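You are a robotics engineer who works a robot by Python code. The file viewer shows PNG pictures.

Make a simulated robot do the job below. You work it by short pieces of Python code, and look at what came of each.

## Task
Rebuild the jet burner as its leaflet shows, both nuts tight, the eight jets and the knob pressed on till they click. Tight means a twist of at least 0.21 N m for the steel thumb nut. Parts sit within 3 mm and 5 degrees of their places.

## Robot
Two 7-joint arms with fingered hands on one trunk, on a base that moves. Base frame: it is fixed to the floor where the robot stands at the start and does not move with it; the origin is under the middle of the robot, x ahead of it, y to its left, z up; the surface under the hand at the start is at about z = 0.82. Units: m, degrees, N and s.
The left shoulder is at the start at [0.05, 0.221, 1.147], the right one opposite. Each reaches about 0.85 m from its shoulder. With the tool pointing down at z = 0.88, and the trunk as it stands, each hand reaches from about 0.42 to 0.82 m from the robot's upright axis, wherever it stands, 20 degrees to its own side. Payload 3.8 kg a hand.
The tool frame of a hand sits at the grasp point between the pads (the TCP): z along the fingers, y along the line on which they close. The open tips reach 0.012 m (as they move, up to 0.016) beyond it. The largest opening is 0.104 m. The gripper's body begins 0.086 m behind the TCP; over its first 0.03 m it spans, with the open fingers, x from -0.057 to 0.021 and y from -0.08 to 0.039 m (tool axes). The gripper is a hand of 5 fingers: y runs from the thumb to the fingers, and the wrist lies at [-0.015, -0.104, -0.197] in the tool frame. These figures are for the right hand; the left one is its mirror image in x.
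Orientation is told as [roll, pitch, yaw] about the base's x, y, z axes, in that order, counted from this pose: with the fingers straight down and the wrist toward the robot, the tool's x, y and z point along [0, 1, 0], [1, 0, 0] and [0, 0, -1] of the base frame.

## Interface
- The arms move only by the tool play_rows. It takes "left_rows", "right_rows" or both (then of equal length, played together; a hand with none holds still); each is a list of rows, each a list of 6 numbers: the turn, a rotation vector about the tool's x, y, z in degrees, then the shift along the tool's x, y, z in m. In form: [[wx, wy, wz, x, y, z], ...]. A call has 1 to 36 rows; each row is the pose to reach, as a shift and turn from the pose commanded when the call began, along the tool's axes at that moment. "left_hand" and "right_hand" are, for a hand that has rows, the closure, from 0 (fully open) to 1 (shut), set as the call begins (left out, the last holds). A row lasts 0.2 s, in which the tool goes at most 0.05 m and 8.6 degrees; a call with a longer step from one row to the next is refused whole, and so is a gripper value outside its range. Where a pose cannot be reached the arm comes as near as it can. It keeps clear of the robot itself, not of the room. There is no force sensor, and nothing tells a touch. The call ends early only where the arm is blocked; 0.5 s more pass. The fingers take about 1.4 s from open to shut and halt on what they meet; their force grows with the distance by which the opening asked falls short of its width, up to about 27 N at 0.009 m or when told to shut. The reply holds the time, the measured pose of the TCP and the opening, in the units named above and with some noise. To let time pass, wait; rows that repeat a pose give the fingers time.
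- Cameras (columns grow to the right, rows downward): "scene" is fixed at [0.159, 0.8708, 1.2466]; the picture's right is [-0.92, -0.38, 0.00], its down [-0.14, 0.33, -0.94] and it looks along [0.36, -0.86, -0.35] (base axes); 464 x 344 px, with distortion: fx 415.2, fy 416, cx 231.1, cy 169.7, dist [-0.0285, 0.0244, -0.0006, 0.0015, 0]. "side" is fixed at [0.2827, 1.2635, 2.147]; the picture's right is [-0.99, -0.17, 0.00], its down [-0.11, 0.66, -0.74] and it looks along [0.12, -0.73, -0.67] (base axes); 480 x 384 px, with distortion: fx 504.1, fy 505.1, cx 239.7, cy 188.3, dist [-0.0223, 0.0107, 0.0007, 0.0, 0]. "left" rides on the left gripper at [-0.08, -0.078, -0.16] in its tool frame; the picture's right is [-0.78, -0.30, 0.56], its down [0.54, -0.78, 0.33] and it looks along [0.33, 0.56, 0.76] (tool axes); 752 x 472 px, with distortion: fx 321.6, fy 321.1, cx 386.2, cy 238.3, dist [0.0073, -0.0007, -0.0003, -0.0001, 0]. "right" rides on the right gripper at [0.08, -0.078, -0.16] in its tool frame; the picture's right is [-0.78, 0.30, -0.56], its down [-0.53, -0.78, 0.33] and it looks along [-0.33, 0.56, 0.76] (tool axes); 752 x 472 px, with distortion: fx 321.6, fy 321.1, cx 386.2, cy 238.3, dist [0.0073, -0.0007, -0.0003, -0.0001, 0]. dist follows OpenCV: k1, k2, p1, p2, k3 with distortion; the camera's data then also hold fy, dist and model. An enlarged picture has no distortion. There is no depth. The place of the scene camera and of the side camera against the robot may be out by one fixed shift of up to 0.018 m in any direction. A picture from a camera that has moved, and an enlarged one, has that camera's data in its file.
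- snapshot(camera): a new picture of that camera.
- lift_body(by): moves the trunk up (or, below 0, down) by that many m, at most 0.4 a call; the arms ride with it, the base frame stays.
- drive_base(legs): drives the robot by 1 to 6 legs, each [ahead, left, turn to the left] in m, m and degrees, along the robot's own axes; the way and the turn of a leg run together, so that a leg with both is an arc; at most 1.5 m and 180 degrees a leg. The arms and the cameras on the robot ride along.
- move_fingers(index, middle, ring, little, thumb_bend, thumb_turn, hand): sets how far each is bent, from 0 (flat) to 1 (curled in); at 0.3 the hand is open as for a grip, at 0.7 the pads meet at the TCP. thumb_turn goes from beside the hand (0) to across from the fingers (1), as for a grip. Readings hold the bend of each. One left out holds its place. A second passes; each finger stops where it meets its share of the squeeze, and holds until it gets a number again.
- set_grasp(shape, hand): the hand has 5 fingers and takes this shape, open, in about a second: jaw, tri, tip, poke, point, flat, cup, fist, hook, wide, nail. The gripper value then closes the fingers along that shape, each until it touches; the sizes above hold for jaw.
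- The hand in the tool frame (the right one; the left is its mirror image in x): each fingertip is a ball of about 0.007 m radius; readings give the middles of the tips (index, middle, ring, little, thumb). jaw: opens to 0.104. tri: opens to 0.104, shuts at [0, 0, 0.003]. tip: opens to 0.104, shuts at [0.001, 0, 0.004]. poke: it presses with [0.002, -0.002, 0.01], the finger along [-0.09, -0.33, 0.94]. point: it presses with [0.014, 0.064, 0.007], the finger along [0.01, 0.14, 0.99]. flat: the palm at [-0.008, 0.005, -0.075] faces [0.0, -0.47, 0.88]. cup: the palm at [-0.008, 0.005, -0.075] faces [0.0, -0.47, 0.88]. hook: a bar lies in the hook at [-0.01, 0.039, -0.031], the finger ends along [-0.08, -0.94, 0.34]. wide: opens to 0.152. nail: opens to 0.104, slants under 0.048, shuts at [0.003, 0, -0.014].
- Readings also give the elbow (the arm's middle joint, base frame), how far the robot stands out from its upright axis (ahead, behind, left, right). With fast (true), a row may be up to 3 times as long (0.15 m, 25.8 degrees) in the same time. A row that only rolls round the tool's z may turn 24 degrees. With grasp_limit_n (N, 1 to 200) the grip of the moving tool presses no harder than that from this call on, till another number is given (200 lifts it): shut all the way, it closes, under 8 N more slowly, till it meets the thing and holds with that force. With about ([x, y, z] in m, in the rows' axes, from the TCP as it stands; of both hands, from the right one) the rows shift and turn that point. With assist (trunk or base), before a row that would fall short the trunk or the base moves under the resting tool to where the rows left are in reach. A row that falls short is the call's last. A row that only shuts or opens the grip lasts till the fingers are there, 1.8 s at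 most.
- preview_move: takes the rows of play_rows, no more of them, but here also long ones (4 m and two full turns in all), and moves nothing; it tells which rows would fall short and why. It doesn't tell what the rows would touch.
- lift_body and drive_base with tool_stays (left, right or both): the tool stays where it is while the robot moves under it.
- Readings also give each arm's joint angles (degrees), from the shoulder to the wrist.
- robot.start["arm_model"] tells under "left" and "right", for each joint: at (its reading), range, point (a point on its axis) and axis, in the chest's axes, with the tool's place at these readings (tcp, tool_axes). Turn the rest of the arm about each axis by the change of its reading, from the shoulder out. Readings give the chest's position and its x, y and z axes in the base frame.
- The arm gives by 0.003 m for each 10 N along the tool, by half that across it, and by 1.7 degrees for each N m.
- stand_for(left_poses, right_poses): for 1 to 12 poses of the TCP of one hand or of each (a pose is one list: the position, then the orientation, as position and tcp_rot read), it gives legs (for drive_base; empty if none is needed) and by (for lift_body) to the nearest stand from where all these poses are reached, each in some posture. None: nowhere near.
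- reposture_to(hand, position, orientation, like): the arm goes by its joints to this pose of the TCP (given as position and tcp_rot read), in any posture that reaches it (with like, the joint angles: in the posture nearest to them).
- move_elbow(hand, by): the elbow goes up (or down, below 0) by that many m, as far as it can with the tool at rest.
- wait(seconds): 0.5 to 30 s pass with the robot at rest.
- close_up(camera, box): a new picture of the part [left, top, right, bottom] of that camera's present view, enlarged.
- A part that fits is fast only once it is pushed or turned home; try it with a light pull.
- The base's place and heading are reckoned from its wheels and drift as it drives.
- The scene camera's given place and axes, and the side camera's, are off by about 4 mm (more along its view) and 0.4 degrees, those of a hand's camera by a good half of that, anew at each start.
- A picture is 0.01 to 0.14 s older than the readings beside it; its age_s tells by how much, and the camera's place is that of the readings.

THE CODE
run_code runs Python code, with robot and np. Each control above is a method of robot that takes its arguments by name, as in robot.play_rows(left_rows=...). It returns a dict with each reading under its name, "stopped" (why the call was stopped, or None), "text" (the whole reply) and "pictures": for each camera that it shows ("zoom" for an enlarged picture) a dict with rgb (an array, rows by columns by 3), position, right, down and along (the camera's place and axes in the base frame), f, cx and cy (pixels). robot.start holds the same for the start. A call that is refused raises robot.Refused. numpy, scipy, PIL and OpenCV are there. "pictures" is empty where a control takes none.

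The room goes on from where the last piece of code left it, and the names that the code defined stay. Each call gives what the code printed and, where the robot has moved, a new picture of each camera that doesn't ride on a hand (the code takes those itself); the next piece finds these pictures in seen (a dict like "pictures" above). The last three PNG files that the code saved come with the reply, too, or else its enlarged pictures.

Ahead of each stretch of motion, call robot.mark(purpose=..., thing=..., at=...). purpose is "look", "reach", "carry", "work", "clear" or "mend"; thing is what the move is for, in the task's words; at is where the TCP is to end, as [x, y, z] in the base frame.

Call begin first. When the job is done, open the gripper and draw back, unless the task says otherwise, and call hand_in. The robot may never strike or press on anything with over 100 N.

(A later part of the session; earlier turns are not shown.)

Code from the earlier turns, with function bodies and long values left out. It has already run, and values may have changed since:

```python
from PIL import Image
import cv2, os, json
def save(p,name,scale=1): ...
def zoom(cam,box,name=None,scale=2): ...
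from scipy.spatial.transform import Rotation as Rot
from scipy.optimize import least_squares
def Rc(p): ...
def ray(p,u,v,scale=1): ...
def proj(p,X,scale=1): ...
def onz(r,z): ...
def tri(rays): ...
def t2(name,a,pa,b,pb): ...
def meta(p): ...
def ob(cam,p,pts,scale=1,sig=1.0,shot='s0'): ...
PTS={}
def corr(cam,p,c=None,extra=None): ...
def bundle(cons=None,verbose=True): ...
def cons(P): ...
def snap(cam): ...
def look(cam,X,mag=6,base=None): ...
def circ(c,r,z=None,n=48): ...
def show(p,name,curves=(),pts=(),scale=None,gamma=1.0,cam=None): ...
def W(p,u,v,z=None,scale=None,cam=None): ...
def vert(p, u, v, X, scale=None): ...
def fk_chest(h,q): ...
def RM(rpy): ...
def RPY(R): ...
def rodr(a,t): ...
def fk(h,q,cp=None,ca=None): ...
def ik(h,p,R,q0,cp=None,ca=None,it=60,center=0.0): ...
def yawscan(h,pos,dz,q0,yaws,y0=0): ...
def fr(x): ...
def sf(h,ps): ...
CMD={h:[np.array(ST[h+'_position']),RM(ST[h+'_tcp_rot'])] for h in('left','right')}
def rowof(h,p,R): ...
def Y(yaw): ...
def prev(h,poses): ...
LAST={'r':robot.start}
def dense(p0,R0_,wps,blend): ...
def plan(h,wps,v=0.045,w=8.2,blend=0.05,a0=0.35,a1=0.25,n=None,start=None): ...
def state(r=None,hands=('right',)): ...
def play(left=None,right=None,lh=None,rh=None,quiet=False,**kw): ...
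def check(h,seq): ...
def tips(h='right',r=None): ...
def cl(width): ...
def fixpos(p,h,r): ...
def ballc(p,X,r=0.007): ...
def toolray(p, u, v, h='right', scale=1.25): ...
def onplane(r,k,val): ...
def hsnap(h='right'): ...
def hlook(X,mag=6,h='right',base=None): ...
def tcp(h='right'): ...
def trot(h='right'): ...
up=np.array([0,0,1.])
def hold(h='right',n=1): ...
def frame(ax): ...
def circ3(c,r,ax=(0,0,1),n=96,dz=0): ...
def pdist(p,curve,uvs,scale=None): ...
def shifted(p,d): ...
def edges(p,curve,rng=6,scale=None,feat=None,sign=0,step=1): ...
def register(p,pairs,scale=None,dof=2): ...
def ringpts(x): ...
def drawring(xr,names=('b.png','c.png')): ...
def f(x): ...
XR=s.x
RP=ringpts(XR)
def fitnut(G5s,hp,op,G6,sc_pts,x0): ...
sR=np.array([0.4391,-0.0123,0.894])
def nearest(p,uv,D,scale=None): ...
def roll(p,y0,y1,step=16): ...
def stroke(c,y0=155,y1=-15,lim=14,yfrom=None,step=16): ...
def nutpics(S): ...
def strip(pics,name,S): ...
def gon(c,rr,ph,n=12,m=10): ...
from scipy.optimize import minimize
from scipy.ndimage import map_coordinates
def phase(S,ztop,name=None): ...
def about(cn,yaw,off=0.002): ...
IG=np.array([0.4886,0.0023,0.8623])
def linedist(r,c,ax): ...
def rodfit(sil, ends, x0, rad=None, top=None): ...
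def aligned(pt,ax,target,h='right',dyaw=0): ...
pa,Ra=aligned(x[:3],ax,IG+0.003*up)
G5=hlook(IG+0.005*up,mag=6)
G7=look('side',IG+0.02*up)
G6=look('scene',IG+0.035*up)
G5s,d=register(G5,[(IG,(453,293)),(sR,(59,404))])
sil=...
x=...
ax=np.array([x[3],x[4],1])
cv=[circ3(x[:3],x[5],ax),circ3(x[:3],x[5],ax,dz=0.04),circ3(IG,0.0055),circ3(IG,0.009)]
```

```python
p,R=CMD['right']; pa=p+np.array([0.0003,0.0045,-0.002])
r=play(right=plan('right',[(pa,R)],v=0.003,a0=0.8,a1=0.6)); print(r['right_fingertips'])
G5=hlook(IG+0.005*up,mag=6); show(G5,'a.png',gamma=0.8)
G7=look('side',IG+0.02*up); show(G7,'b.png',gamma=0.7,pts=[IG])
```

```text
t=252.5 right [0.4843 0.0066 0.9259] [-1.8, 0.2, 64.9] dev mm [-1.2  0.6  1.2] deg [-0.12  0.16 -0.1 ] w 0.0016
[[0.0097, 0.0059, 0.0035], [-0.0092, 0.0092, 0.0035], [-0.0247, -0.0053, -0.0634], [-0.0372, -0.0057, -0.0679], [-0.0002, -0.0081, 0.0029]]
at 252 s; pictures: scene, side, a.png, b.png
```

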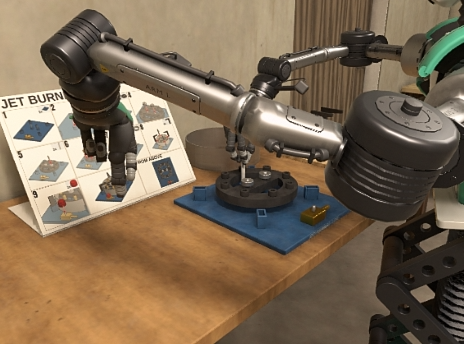

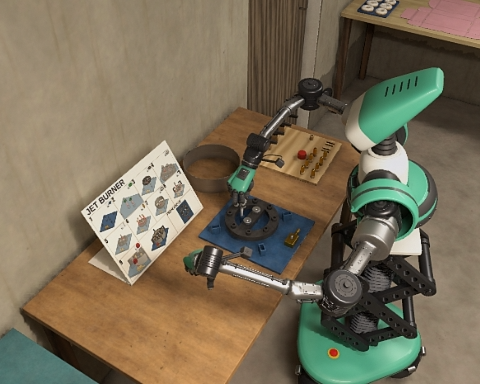

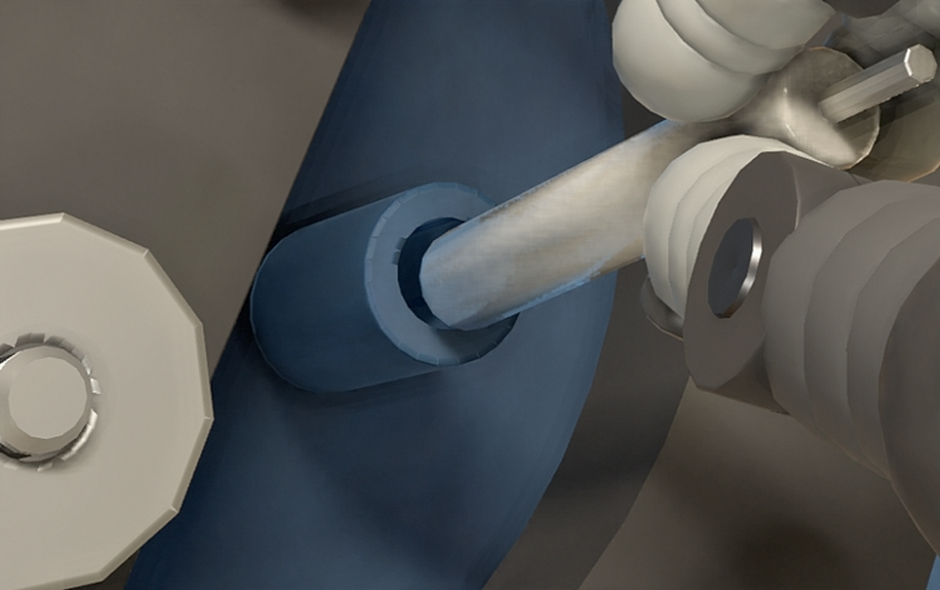

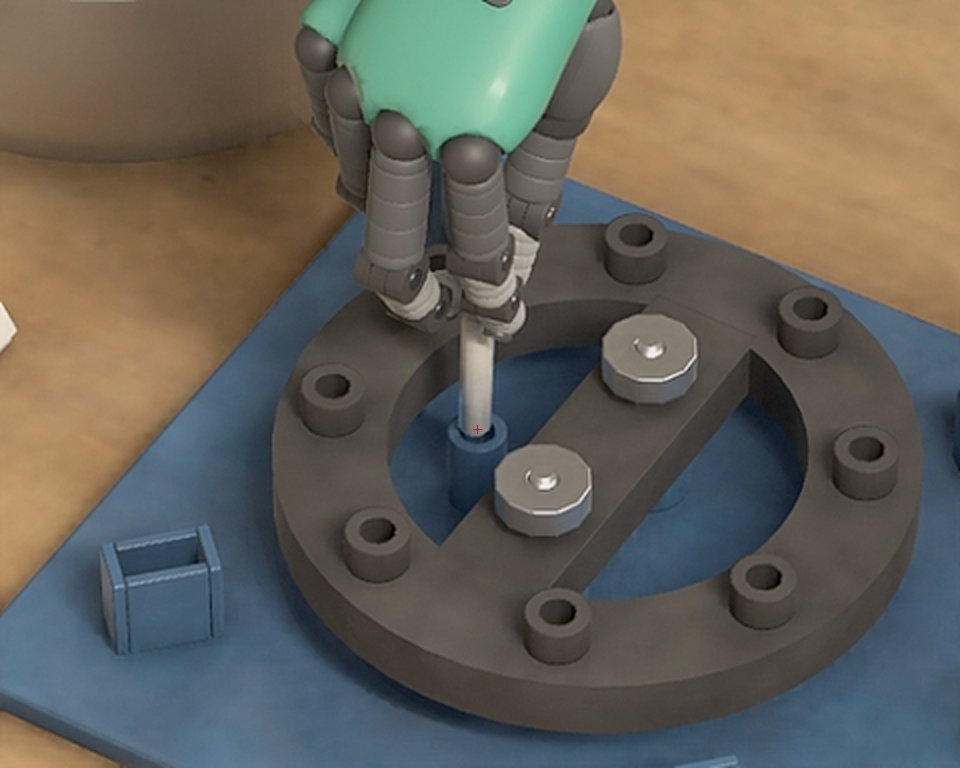

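```python
p,R=CMD['right']; p1=p+np.array([-0.0003,0.001,-0.001]); p2=p1-0.004*up
CMD_save=[p.copy(),R.copy()]; CMD['right']=[p2,R]
foot=IG-0.0027*up
p3,R3=aligned(foot,ax,foot-0.003*up); CMD['right']=CMD_save
seq=[(p1,R),(p1-0.002*up,R),(p2,R)]+plan('right',[(p3,R3)],v=0.003,w=2,a0=1,a1=1,start=(p2,R))
r=play(right=seq); print(r['right_fingertips'])
G5=hlook(IG+0.015*up,mag=5); show(G5,'a.png',gamma=0.8)
G7=look('side',IG+0.02*up); show(G7,'b.png',gamma=0.7,pts=[IG,IG+0.03*up])
```

```text
t=254.1 right [0.486  0.0022 0.9182] [1.2, -3.6, 64.8] dev mm [-0.5  0.1  1.3] deg [-0.03  0.03 -0.1 ] w 0.0021
[[0.0092, 0.0041, 0.0042], [-0.0092, 0.0092, 0.0035], [-0.0247, -0.0053, -0.0634], [-0.0372, -0.0057, -0.0679], [-0.0002, -0.0081, 0.0029]]
at 254 s; pictures: scene, side, a.png, b.png
```

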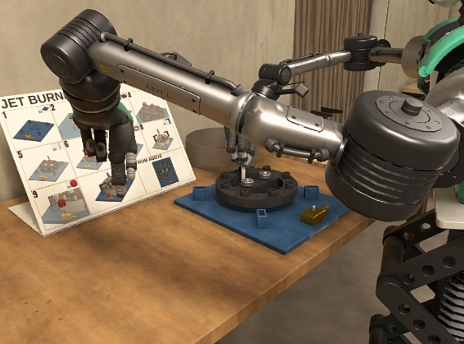

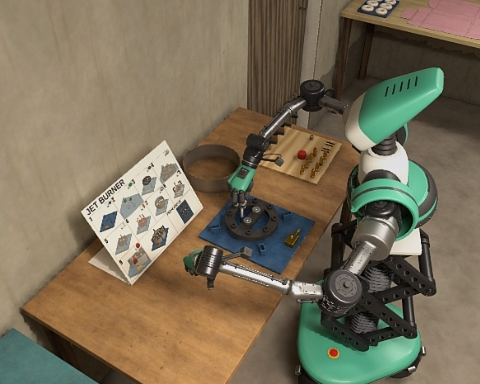

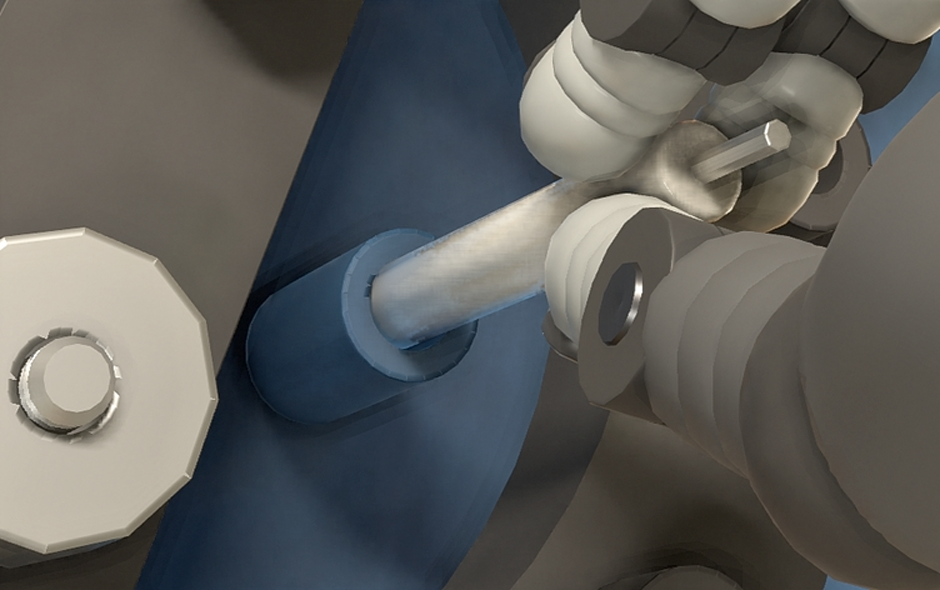

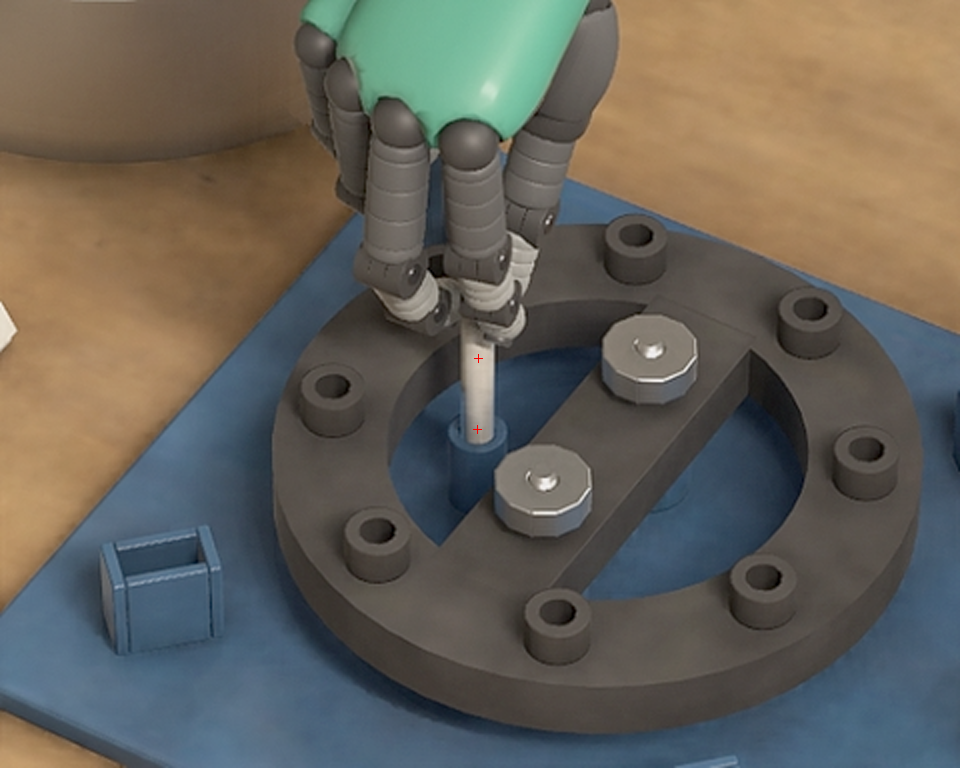

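```python
p,R=CMD['right']
r=play(right=plan('right',[(p-0.024*up,R)],v=0.007,a0=0.7,a1=0.4)); print(r['right_fingertips'])
G5=hlook(IG+0.025*up,mag=5); show(G5,'a.png',gamma=0.8,pts=[IG+[0,0,0.834+0.079-0.8623]])
G6=look('scene',IG+0.02*up); show(G6,'b.png',gamma=0.7,pts=[IG+[0,0,0.834+0.079-0.8623]])
```

```text
t=255.5 right [0.4856 0.0034 0.8954] [1.1, -4.0, 65.0] dev mm [-0.9  1.3  2.5] deg [ 0.29 -0.23  0.09] w 0.0016
[[0.0092, 0.0041, 0.0042], [-0.0089, 0.009, 0.0022], [-0.0247, -0.0053, -0.0634], [-0.0372, -0.0057, -0.0679], [-0.0002, -0.0081, 0.0029]]
at 255 s; pictures: scene, side, a.png, b.png
```

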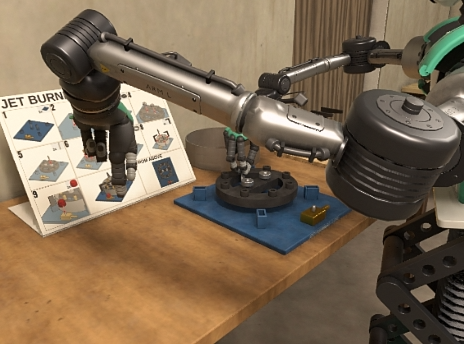

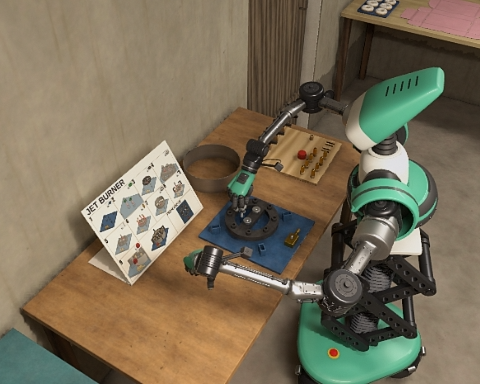

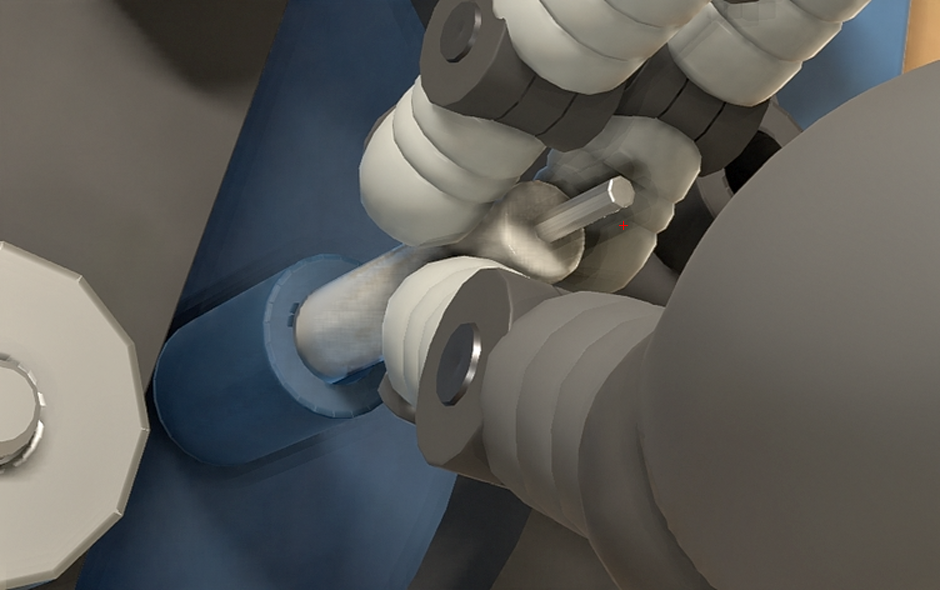

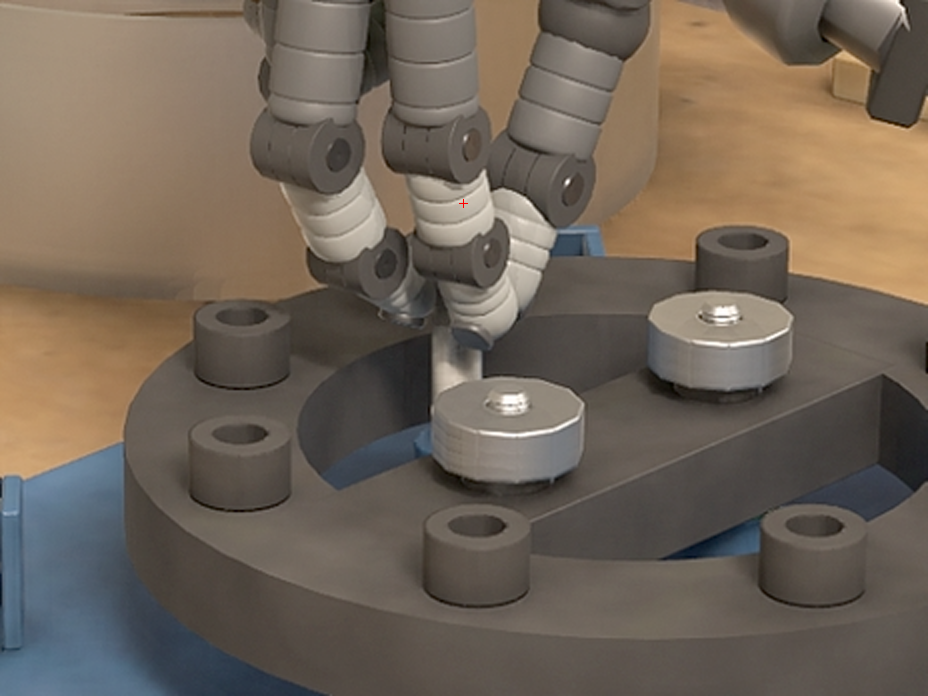

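```python
def jetgrip(j,yaw):
    R=Y(yaw); J=PTS['j%d'%j]; return np.array([J[0],J[1],0.861])-0.0015*R[:,1],R
g,Rg=jetgrip(4,105)
p,R=CMD['right']
robot.mark(purpose='reach',thing='first jet',at=list(map(float,g)))
seq=hold(n=2)+plan('right',[(p+0.055*up,Y(68),0.02),([0.38,-0.16,0.95],Y(95),0.08),(g+0.06*up,Rg,0.03),(g,Rg)],v=0.04,a0=0.25,a1=0.15)
if check('right',seq):
    r=play(right=seq,rh=cl(0.027)); print(r['right_fingertips'])
    G1=hlook(g,mag=4); show(G1,'a.png',curves=[circ(PTS['j4'],0.0075,z=0.8465)],pts=[PTS['j4'],tcp()],gamma=0.7)
    G6=look('scene',IG+0.02*up); show(G6,'b.png',gamma=0.7,pts=[IG+[0,0,0.834+0.079-0.8623]]+list(RP.values())[:8])
    G7=look('side',XR[:3]); show(G7,'c.png',gamma=0.7,pts=[IG+[0,0,0.834+0.079-0.8623]]+list(RP.values())[:8])
```

```text
t=260.6 right [ 0.294  -0.3053  0.8606] [0.0, -0.2, 104.8] dev mm [ 1.1 -0.1 -0.4] deg [ 0.19  0.05 -0.2 ] w 0.029
[[0.0086, 0.0214, 0.003], [-0.0088, 0.0217, 0.0035], [-0.0253, -0.0066, -0.0558], [-0.0363, -0.0075, -0.0613], [0.0005, -0.0218, 0.0026]]
at 261 s; pictures: scene, side, a.png, b.png, c.png
```

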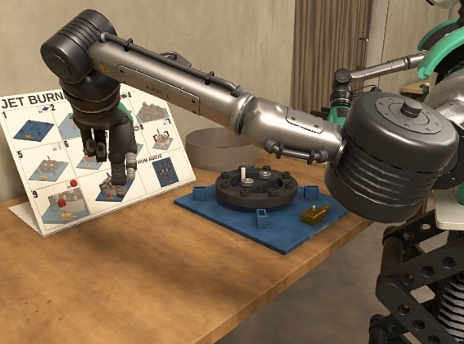

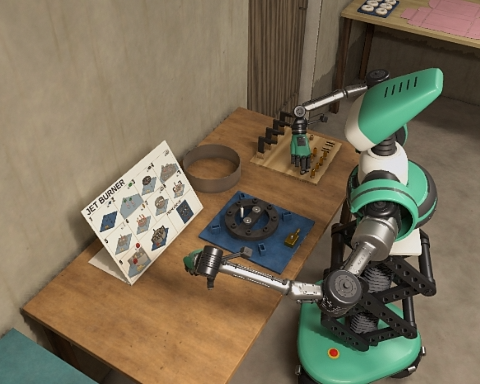

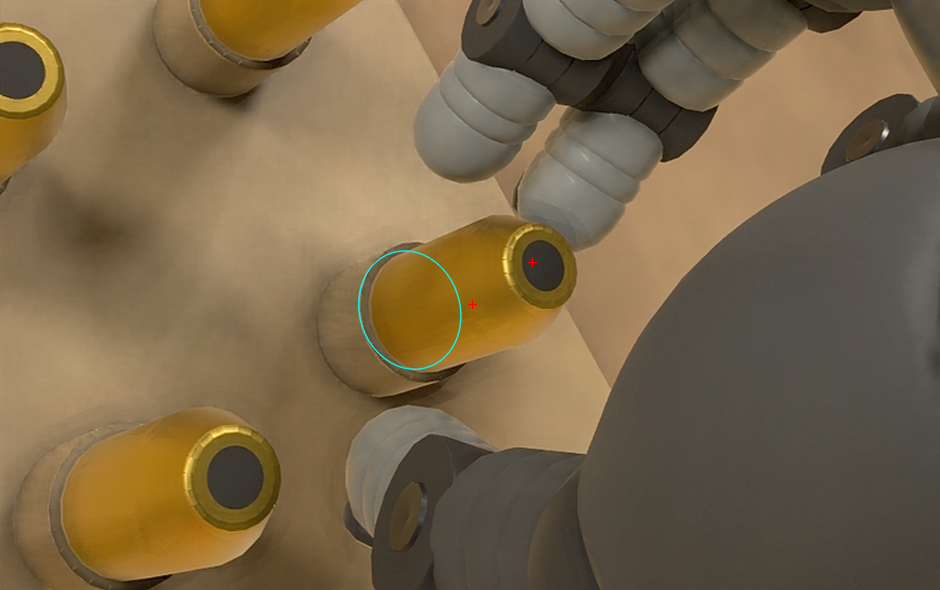

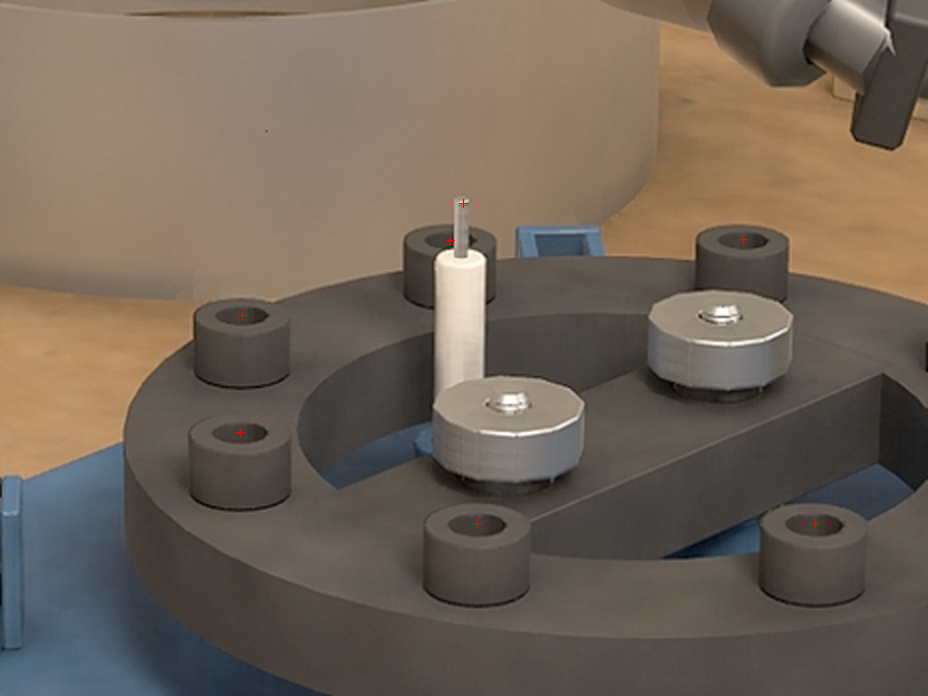

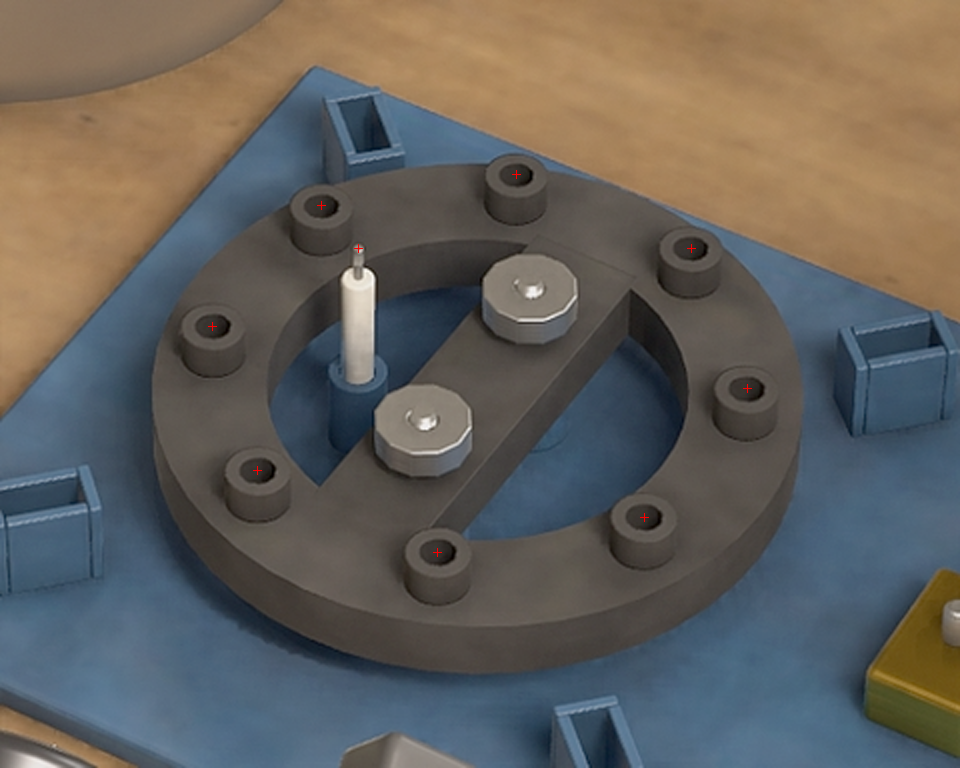

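```python
def carry_jet(g,Rg,S,yaw,z=0.921):
    Rp=Y(yaw); h0=np.array([S[0],S[1],z])-0.001*Rp[:,1]; y0=RPY(Rg)[2]
    mid=np.array([0.37,-0.17,0.955])
    seq=plan('right',[(g+0.016*up,Rg,0.0),(g+0.07*up,Rg,0.03),(mid,Y(0.6*y0+0.4*yaw),0.10),(h0+0.032*up,Rp,0.025),(h0,Rp)],v=0.042,a0=0.2,a1=0.14)
    return seq
r=play(right=hold(),rh=1.0,grasp_limit_n=16); print(r['right_fingertips'])
G1=hlook(g,mag=4); show(G1,'c.png',gamma=0.7)
S=RP['rs0']
robot.mark(purpose='carry',thing='first jet',at=[float(S[0]),float(S[1]),0.903])
seq=carry_jet(g,Rg,S,60); print(len(seq))
if r['right_width']>0.002 and check('right',seq):
    r=play(right=seq); print(r['right_fingertips'])
    G5=hlook(tcp()-0.012*up,mag=5); show(G5,'a.png',gamma=0.8,pts=[S])
    G6=look('scene',tcp()-0.015*up); show(G6,'b.png',gamma=0.7,pts=[S])
    G7=look('side',tcp()-0.015*up); show(G7,'c.png',gamma=0.7,pts=[S])
```

```text
t=261.9 right [ 0.2941 -0.3052  0.8609] [0.0, -0.2, 104.8] dev mm [ 1.2 -0.  -0.1] deg [ 0.19  0.05 -0.2 ] w 0.0074
[[0.0091, 0.0103, 0.0036], [-0.0089, 0.0117, 0.004], [-0.0248, -0.0069, -0.0593], [-0.0363, -0.008, -0.0625], [0.0, -0.0117, 0.0029]]
15
t=265.4 right [ 0.45   -0.0629  0.9237] [0.2, -0.2, 59.9] dev mm [0.  1.  2.7] deg [ 0.27  0.07 -0.1 ] w 0.0049
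[[0.0089, 0.0103, 0.0033], [-0.0093, 0.0096, 0.0053], [-0.0248, -0.0039, -0.0672], [-0.0368, -0.0048, -0.0695], [0.0, -0.0117, 0.0029]]
at 265 s; pictures: scene, side, a.png, b.png, c.png
```

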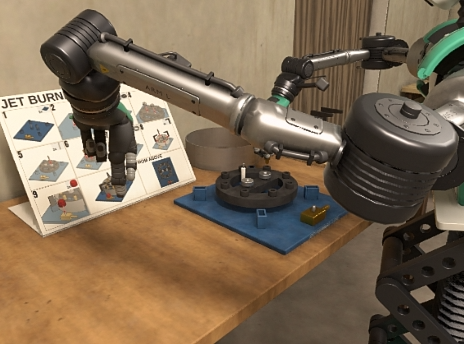

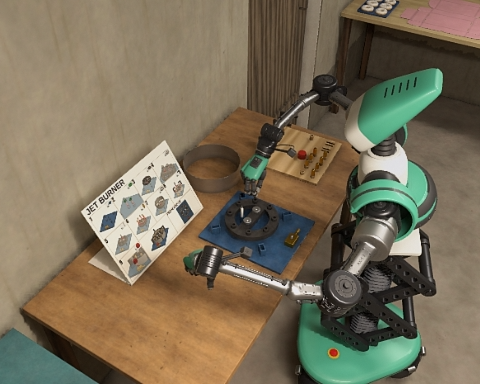

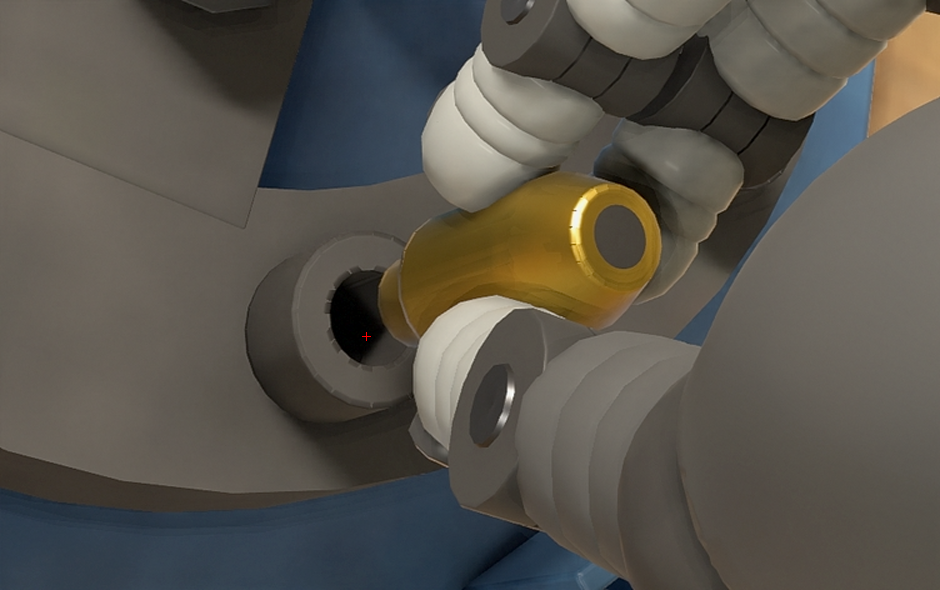

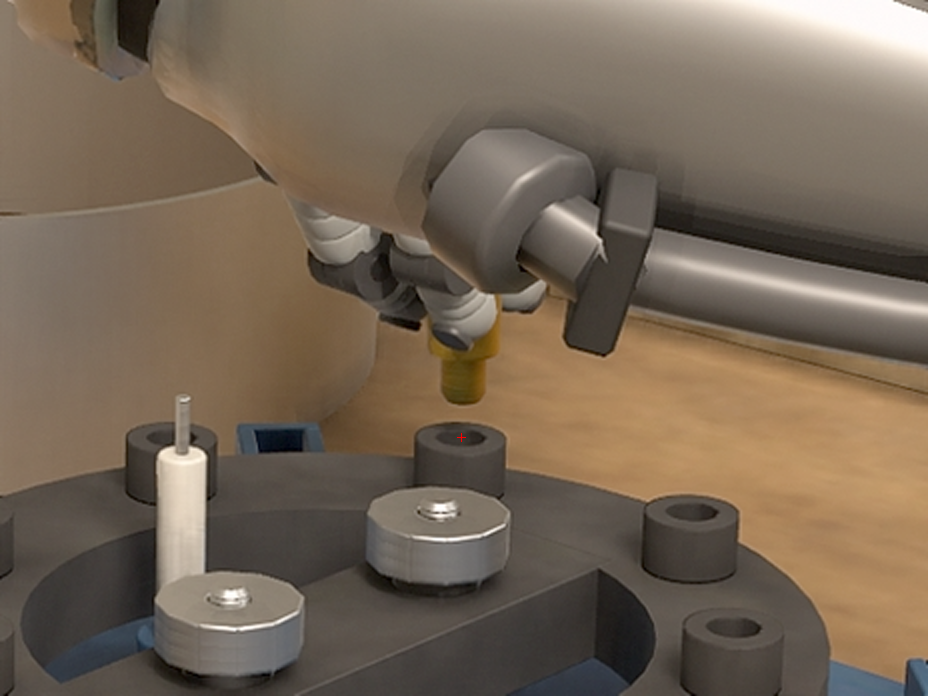

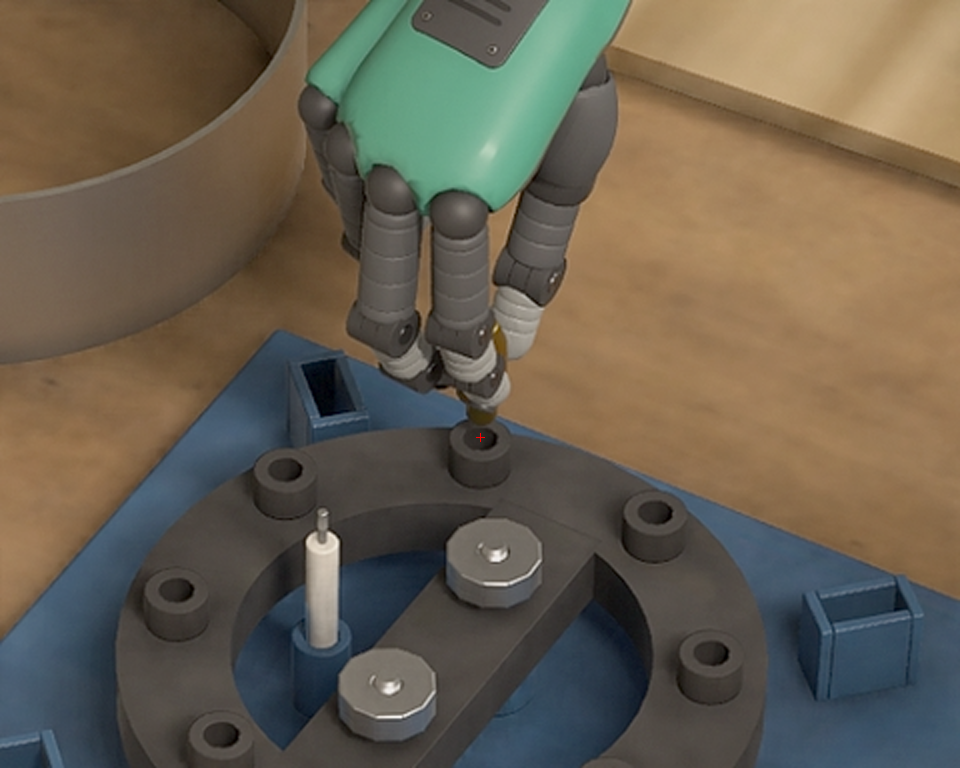

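```python
def regcircles(p,circles,rng=0.004,maskfn=None):
    # shift the hand camera (x,y) so that the given world circles lie on edges
    g=np.sqrt(p['rgb'].astype(np.float32).mean(2)/255)
    ok=np.ones_like(g) if maskfn is None else maskfn(p['rgb']).astype(np.float32)
    def grad(s):
        b=cv2.GaussianBlur(g,(0,0),s); return cv2.Sobel(b,cv2.CV_32F,1,0)*ok,cv2.Sobel(b,cv2.CV_32F,0,1)*ok
    q=corr(p['cam'],p)
    def score(x,G):
        tot=0; qq=shifted(q,np.r_[x*1e-3,0])
        for cv_ in circles:
            uv=proj(qq,cv_); T=np.diff(uv,axis=0); m=(uv[1:]+uv[:-1])/2; T/=np.linalg.norm(T,axis=1)[:,None]+1e-9
            gx=map_coordinates(G[0],m[:,::-1].T,order=1); gy=map_coordinates(G[1],m[:,::-1].T,order=1)
            tot+=np.sqrt(np.abs(gx*T[:,1]-gy*T[:,0])+1e-3).mean()
        return -tot
    G=grad(2.0); gr=np.arange(-rng*1e3,rng*1e3+.01,0.35)
    best=sorted([(score(np.array([a,b]),G),a,b) for a in gr for b in gr])[:3]
    G=grad(1.0); res=min([minimize(score,b[1:],args=(G,),method='Nelder-Mead',options=dict(initial_simplex=np.array(b[1:])+np.array([[0,0],[.2,0],[0,.2]]),xatol=0.01)) for b in best],key=lambda r:r.fun)
    d=np.r_[res.x*1e-3,0]; return shifted(p,d),d
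def brass(rgb,thr=0.60):
    a=cv2.GaussianBlur(rgb.astype(np.float32),(0,0),0.7); R,G,B=a[...,0],a[...,1],a[...,2]
    return ((R-B)/(R+8)>thr)&(R>25)
def notjet(rgb):
    a=rgb.astype(np.float32); m=brass(rgb,0.5)
    return cv2.dilate(m.astype(np.uint8),np.ones((9,9),np.uint8))==0
JP=dict(L=0.038,sh=0.010,rs=0.0047,rb=0.0075,tp=0.029)
def jethulls(q,x,J=JP):
    ax=[x[3],x[4],1]
    sp=np.vstack([circ3(x[:3],r_,ax,n=32,dz=z) for z,r_ in((0,J['rs']-0.0008),(0.001,J['rs']),(J['sh'],J['rs']))])
    bd=np.vstack([circ3(x[:3],r_,ax,n=32,dz=z) for z,r_ in((J['sh'],J['rb']-0.0003),(J['sh']+0.0004,J['rb']),(J['tp'],J['rb']),(J['L']-0.0005,0.0052),(J['L'],0.0047))])
    out=[]
    for P_ in(sp,bd):
        uv=proj(q,P_); out.append(uv[cv2.convexHull(uv.astype(np.float32),returnPoints=False).ravel()])
    return out
def sdist(hulls,pts):
    best=None
    for H in hulls:
        D=np.roll(H,-1,0)-H; N=np.stack([D[:,1],-D[:,0]],1); N/=np.linalg.norm(N,axis=1)[:,None]+1e-12
        N*=np.sign(((H-H.mean(0))*N).sum(1))[:,None]
        d=(pts@N.T-(H*N).sum(1)).max(1); best=d if best is None else np.minimum(best,d)
    return best
def jetedges(p,x,thr):
    q=corr(p['cam'],p); m=brass(p['rgb'],thr).astype(np.uint8)
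    mmpx=np.linalg.norm(q['position']-x[:3])/q['f']*1000
    H=jethulls(q,x); roi=np.zeros_like(m)
    for h_ in H: cv2.fillConvexPoly(roi,np.round(h_).astype(np.int32),1)
    n,lab=cv2.connectedComponents(m); keep=[k for k in range(1,n) if (roi[lab==k].sum()>0.3*(lab==k).sum()) and (lab==k).sum()>12]
    m=np.isin(lab,keep).astype(np.uint8)
    cs,hier=cv2.findContours(cv2.resize(m.astype(np.float32),None,fx=2,fy=2,interpolation=cv2.INTER_LINEAR).__gt__(0.45).astype(np.uint8),cv2.RETR_EXTERNAL,cv2.CHAIN_APPROX_NONE)
    pts=(np.vstack([c[:,0] for c in cs])+0.5)/2-0.5 if cs else np.zeros((0,2))
    return pts,m,mmpx
def topdisc(p,x):
    q=corr(p['cam'],p); ax=np.array([x[3],x[4],1]); uv0=proj(q,x[:3]+JP['L']*ax)[0]
    a=cv2.GaussianBlur(p['rgb'].astype(np.float32),(0,0),0.7); m=((a[...,0]-a[...,2])/(a[...,0]+8)<0.36).astype(np.uint8)
    n,lab,st,cen=cv2.connectedComponentsWithStats(m,connectivity=4); A=np.pi*(0.003*q['f']/0.175)**2
    ks=[k for k in range(1,n) if 0.35*A<st[k,4]<1.8*A and st[k,4]>0.68*st[k,2]*st[k,3]]
    if not ks: return None
    k=min(ks,key=lambda k:np.linalg.norm(cen[k]-uv0)); return cen[k] if np.linalg.norm(cen[k]-uv0)<70 else None
def fitjet(pics,x0,free=False,thr=dict(right=0.6,scene=0.72,side=0.7)):
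    x=np.array(x0,float); hp=pics[0]; qh=corr('right',hp); disc=topdisc(hp,x)
    E=[jetedges(p,x,thr[p['cam']]) for p in pics]; Q=[corr(p['cam'],p) for p in pics]
    J=dict(JP)
    def unpack(y):
        if free: J.update(L=y[5],sh=y[6],rs=y[7])
        return y[:5]
    y=np.r_[x,[JP['L'],JP['sh'],JP['rs']]] if free else x
    def f(y,sel):
        x=unpack(y); res=[]
        for (pts,m,mm),q,s_ in zip(E,Q,sel):
            if s_.sum(): res+=list(sdist(jethulls(q,x,J),pts[s_])*mm/0.15*np.sqrt(40/max(40,s_.sum())))
        if disc is not None:
            ax=np.array([x[3],x[4],1]); ax/=np.linalg.norm(ax); res+=list((proj(qh,x[:3]+J['L']*ax)[0]-disc)*E[0][2]/0.04)
        return np.r_[res,x[3:5]/0.1]
    for lo,hi in((-3,5),(-1.5,3),(-0.8,1.5),(-0.45,0.8),(-0.3,0.5)):
        sel=[]
        for (pts,m,mm),q in zip(E,Q):
            d=sdist(jethulls(q,unpack(y),J),pts)*mm if len(pts) else np.zeros(0); sel.append((d>lo*(1.3 if mm>0.25 else 1))&(d<hi*(1.3 if mm>0.25 else 1)))
        y=least_squares(f,y,args=(sel,),x_scale=[1e-3]*3+[.03,.03]+[1e-3]*(len(y)-5),loss='soft_l1',f_scale=0.7).x
    x=unpack(y)
    if free: print(J)
    return x,[(p,jethulls(q,x,J),pts[s_]) for p,q,(pts,m,mm),s_ in zip(pics,Q,E,sel)],disc
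def drawjet(res,S,name='a.png'):
    ims=[]
    for p,H,pts in res:
        sc=1.25 if p['cam']=='right' else 4
        a=show(p,'tmp.png',gamma=0.7,scale=sc,curves=[circ3(S,0.0096),circ3(S,0.0052)]); os.remove('tmp.png')
        for h_ in H: cv2.polylines(a,[np.round(((h_+0.5)*sc-0.5)*16).astype(np.int32)],True,(0,255,0),1,cv2.LINE_AA,4)
        for u,v in ((pts+0.5)*sc-0.5)[::4]: cv2.circle(a,(int(round(u)),int(round(v))),1,(255,0,0),-1)
        u,v=proj(corr(p['cam'],p),S+0.017*up,sc)[0].astype(int); w=260 if p['cam']=='right' else 130
        a=cv2.copyMakeBorder(a,300,300,300,300,cv2.BORDER_CONSTANT); ims.append(a[v+300-210:v+300+210,u+300-w:u+300+w])
    Image.fromarray(np.hstack(ims)).save(name)
def sockcurves(S): return [circ3(S,0.0095,n=48),circ3(S,0.0052,n=48)]
G5s,d=regcircles(G5,sockcurves(S),maskfn=notjet); print('shift',d*1000)
x0=np.r_[tcp()+d-0.025*up,0,0]
x,res,disc=fitjet([G5s,G6],x0,free=True); print('tip-socket',(x[:3]-S)*1000,'tilt',np.degrees(x[3:5]),disc)
drawjet(res,S)
```

```text
shift [-0.8769 -1.9587  0.    ]
{'L': np.float64(0.03816950233228543), 'sh': np.float64(0.010774006766530689), 'rs': np.float64(0.004097858041575263), 'rb': 0.0075, 'tp': 0.029}
tip-socket [-0.0424 -0.6788  8.6936] tilt [ 1.1088 -0.1308] [495.3964 189.1126]
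at 265 s; pictures: a.png
```

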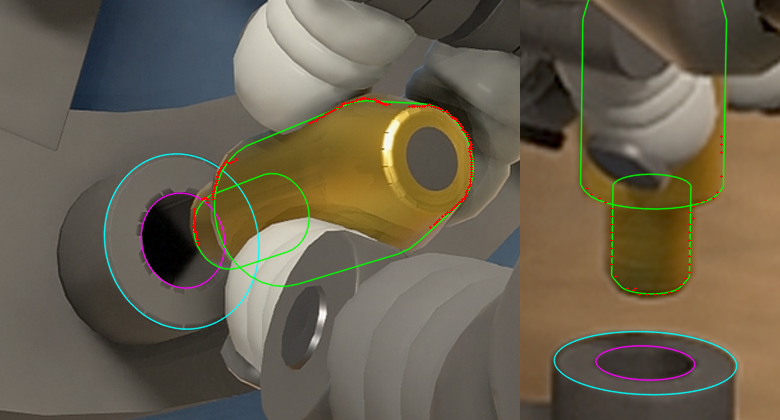

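```python
JP.update(L=0.0385,sh=0.0105,rs=0.0045)
THR=dict(right=0.45,scene=0.68,side=0.68)
x,res,disc=fitjet([G5s,G6],x0,thr=THR); print('tip-socket',(x[:3]-S)*1000,'tilt',np.degrees(x[3:5]),disc)
drawjet(res,S,'c.png')
ax=np.array([x[3],x[4],1])
pa,Ra=aligned(x[:3],ax,S+0.002*up); pin=pa-0.0125*up
print(pa,pin)
r=play(right=plan('right',[(pa,Ra,0.002),(pin,Ra)],v=0.004,a0=0.8,a1=0.6)); print(r['right_fingertips'])
G5=hlook(tcp()-0.008*up,mag=5); show(G5,'a.png',gamma=0.8,pts=[S])
G6=look('scene',S+0.005*up); im=show(G6,'b.png',gamma=0.6,scale=4)
u,v=proj(corr('scene',G6),S+0.005*up,4)[0].astype(int); Image.fromarray(im[v-200:v+200,u-250:u+250]).save('b.png')
```

```text
tip-socket [-0.1107 -0.0229  9.0049] tilt [ 0.6496 -1.4629] [495.3964 189.1126]
[ 0.4498 -0.0633  0.914 ] [ 0.4498 -0.0633  0.9015]
t=267.1 right [ 0.4491 -0.0626  0.904 ] [-0.9, 0.7, 59.9] dev mm [-0.7  0.7  2.5] deg [ 0.41  0.22 -0.1 ] w 0.005
[[0.0089, 0.0103, 0.0033], [-0.0093, 0.0096, 0.0053], [-0.0248, -0.0039, -0.0672], [-0.0368, -0.0048, -0.0695], [0.0, -0.0117, 0.0029]]
at 267 s; pictures: scene, side, c.png, a.png, b.png
```

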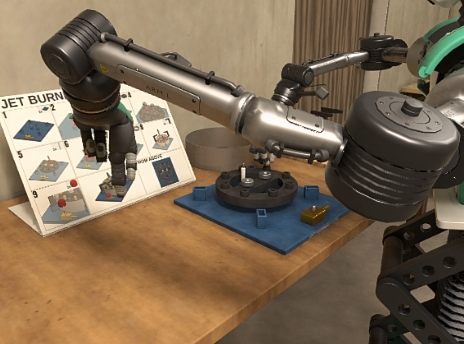

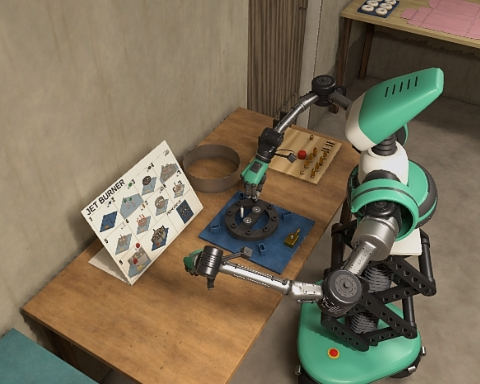

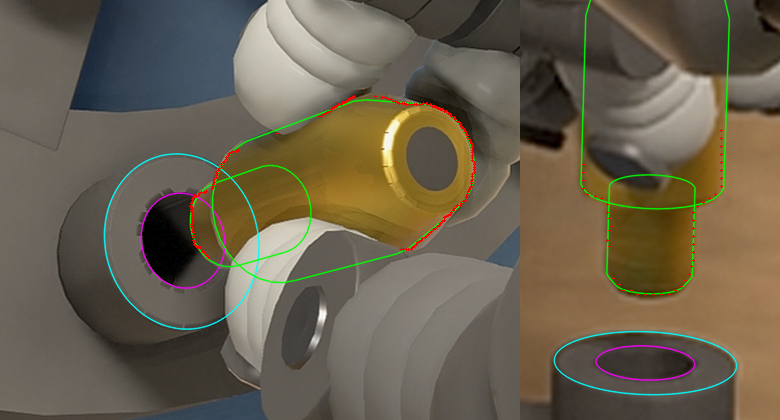

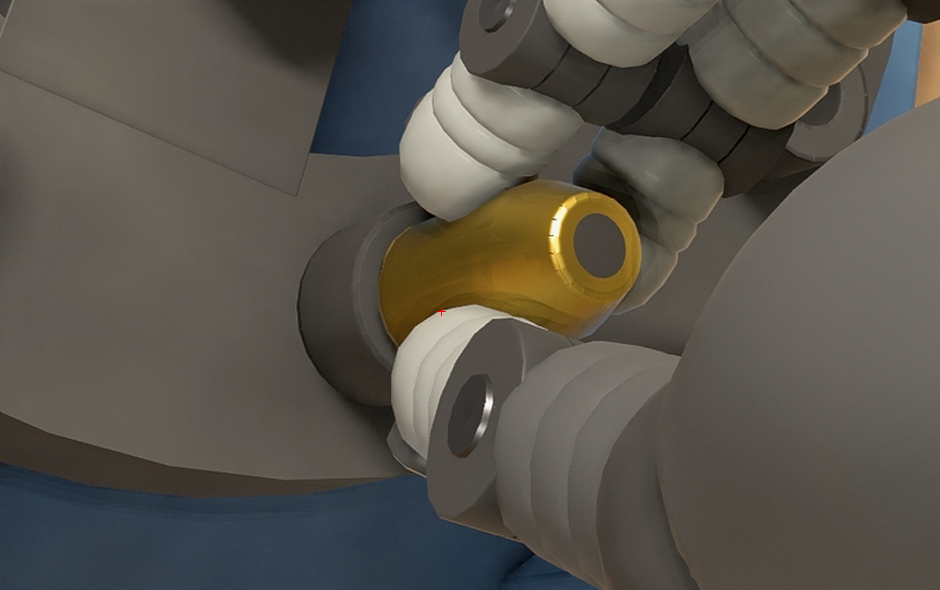

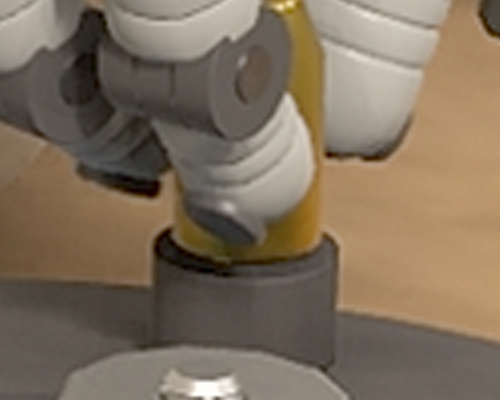

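```python
def crop(S,name=None,dz=0.005):
    G=look('scene',S+dz*up); im=show(G,'tmp.png',gamma=0.6,scale=4,pts=[S+[0,0,0.028]]); os.remove('tmp.png')
    u,v=proj(corr('scene',G),S+(dz+0.006)*up,4)[0].astype(int); im=cv2.copyMakeBorder(im,300,300,300,300,cv2.BORDER_CONSTANT)[v+300-220:v+300+220,u+300-170:u+300+170]
    if name: Image.fromarray(im).save(name)
    return im
robot.mark(purpose='work',thing='first jet',at=list(map(float,pin-0.006*up)))
ims=[crop(S)]
r=play(right=[(pin-d_*up,Ra) for d_ in(0.0005,0.002,0.004,0.006,0.007)],rh=1.0,grasp_limit_n=200); print(r['right_fingertips'])
ims.append(crop(S)); Image.fromarray(np.hstack(ims)).save('b.png')
G5=hlook(tcp()-0.008*up,mag=5); show(G5,'a.png',gamma=0.8,pts=[S])
```

```text
t=268.3 right [ 0.4484 -0.0628  0.9003] [-1.3, 0.4, 59.9] dev mm [-1.4  0.5  5.8] deg [ 0.47 -0.28 -0.09] w 0.0038
[[0.0108, 0.0048, 0.0027], [-0.0101, 0.0104, 0.0042], [-0.0248, -0.0039, -0.0672], [-0.0368, -0.0048, -0.0695], [-0.0001, -0.0094, 0.0019]]
at 268 s; pictures: scene, side, b.png, a.png
```

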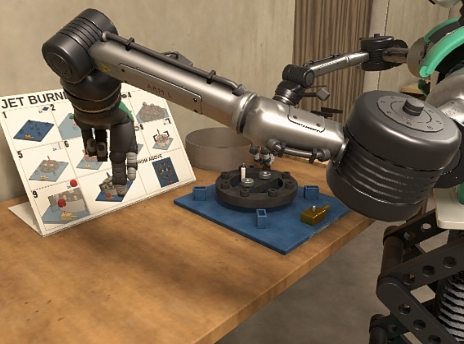

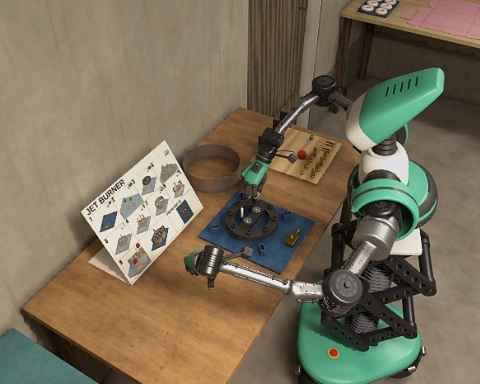

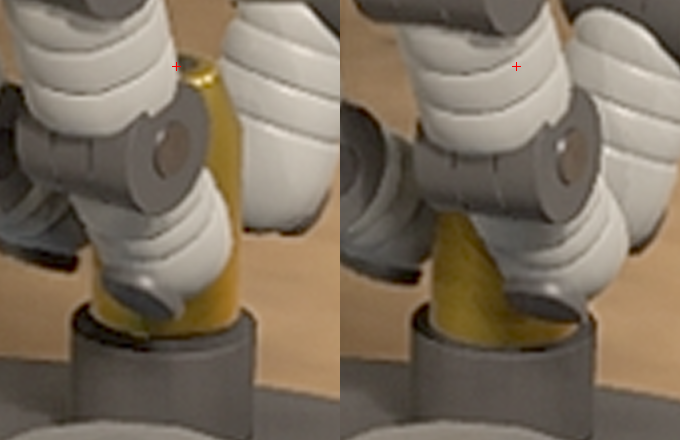

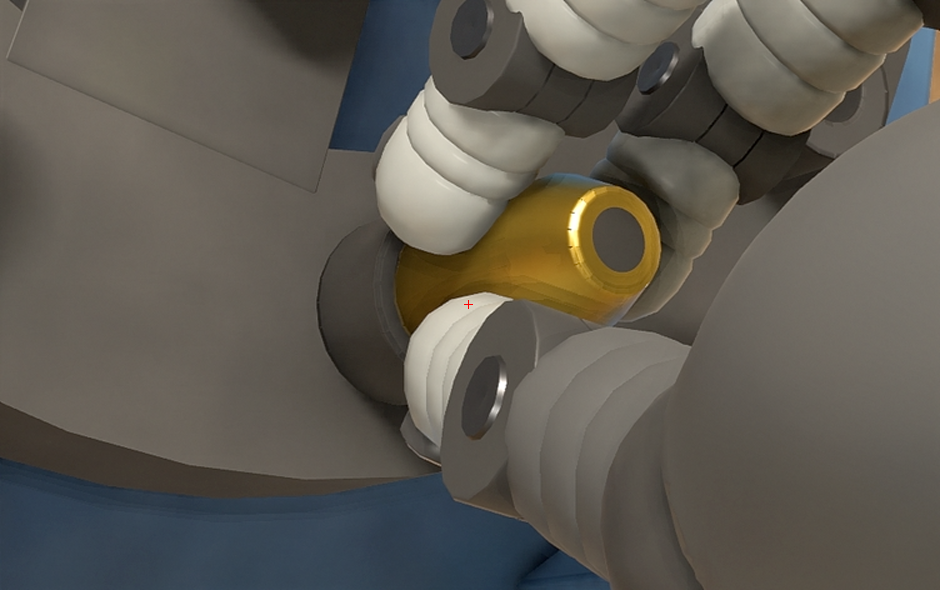

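```python
r=play(right=[(pin+d_*up,Ra) for d_ in(-0.003,-0.003,-0.002,0.0,0.002,0.004)],rh=1.0,grasp_limit_n=2); print(r['right_fingertips'])
ims=ims[-1:]+[crop(S)]; Image.fromarray(np.hstack(ims)).save('b.png')
G5=hlook(tcp()-0.008*up,mag=5); show(G5,'a.png',gamma=0.8,pts=[S])
```

```text
t=270.0 right [ 0.4496 -0.0644  0.903 ] [-1.0, 0.9, 59.9] dev mm [-0.2 -1.1 -2.5] deg [ 0.18  0.23 -0.09] w 0.0053
[[0.0099, 0.0119, 0.0035], [-0.0091, 0.0095, 0.0046], [-0.0247, -0.0062, -0.0616], [-0.0355, -0.0081, -0.0675], [-0.0002, -0.0124, 0.003]]
at 270 s; pictures: scene, side, b.png, a.png
```

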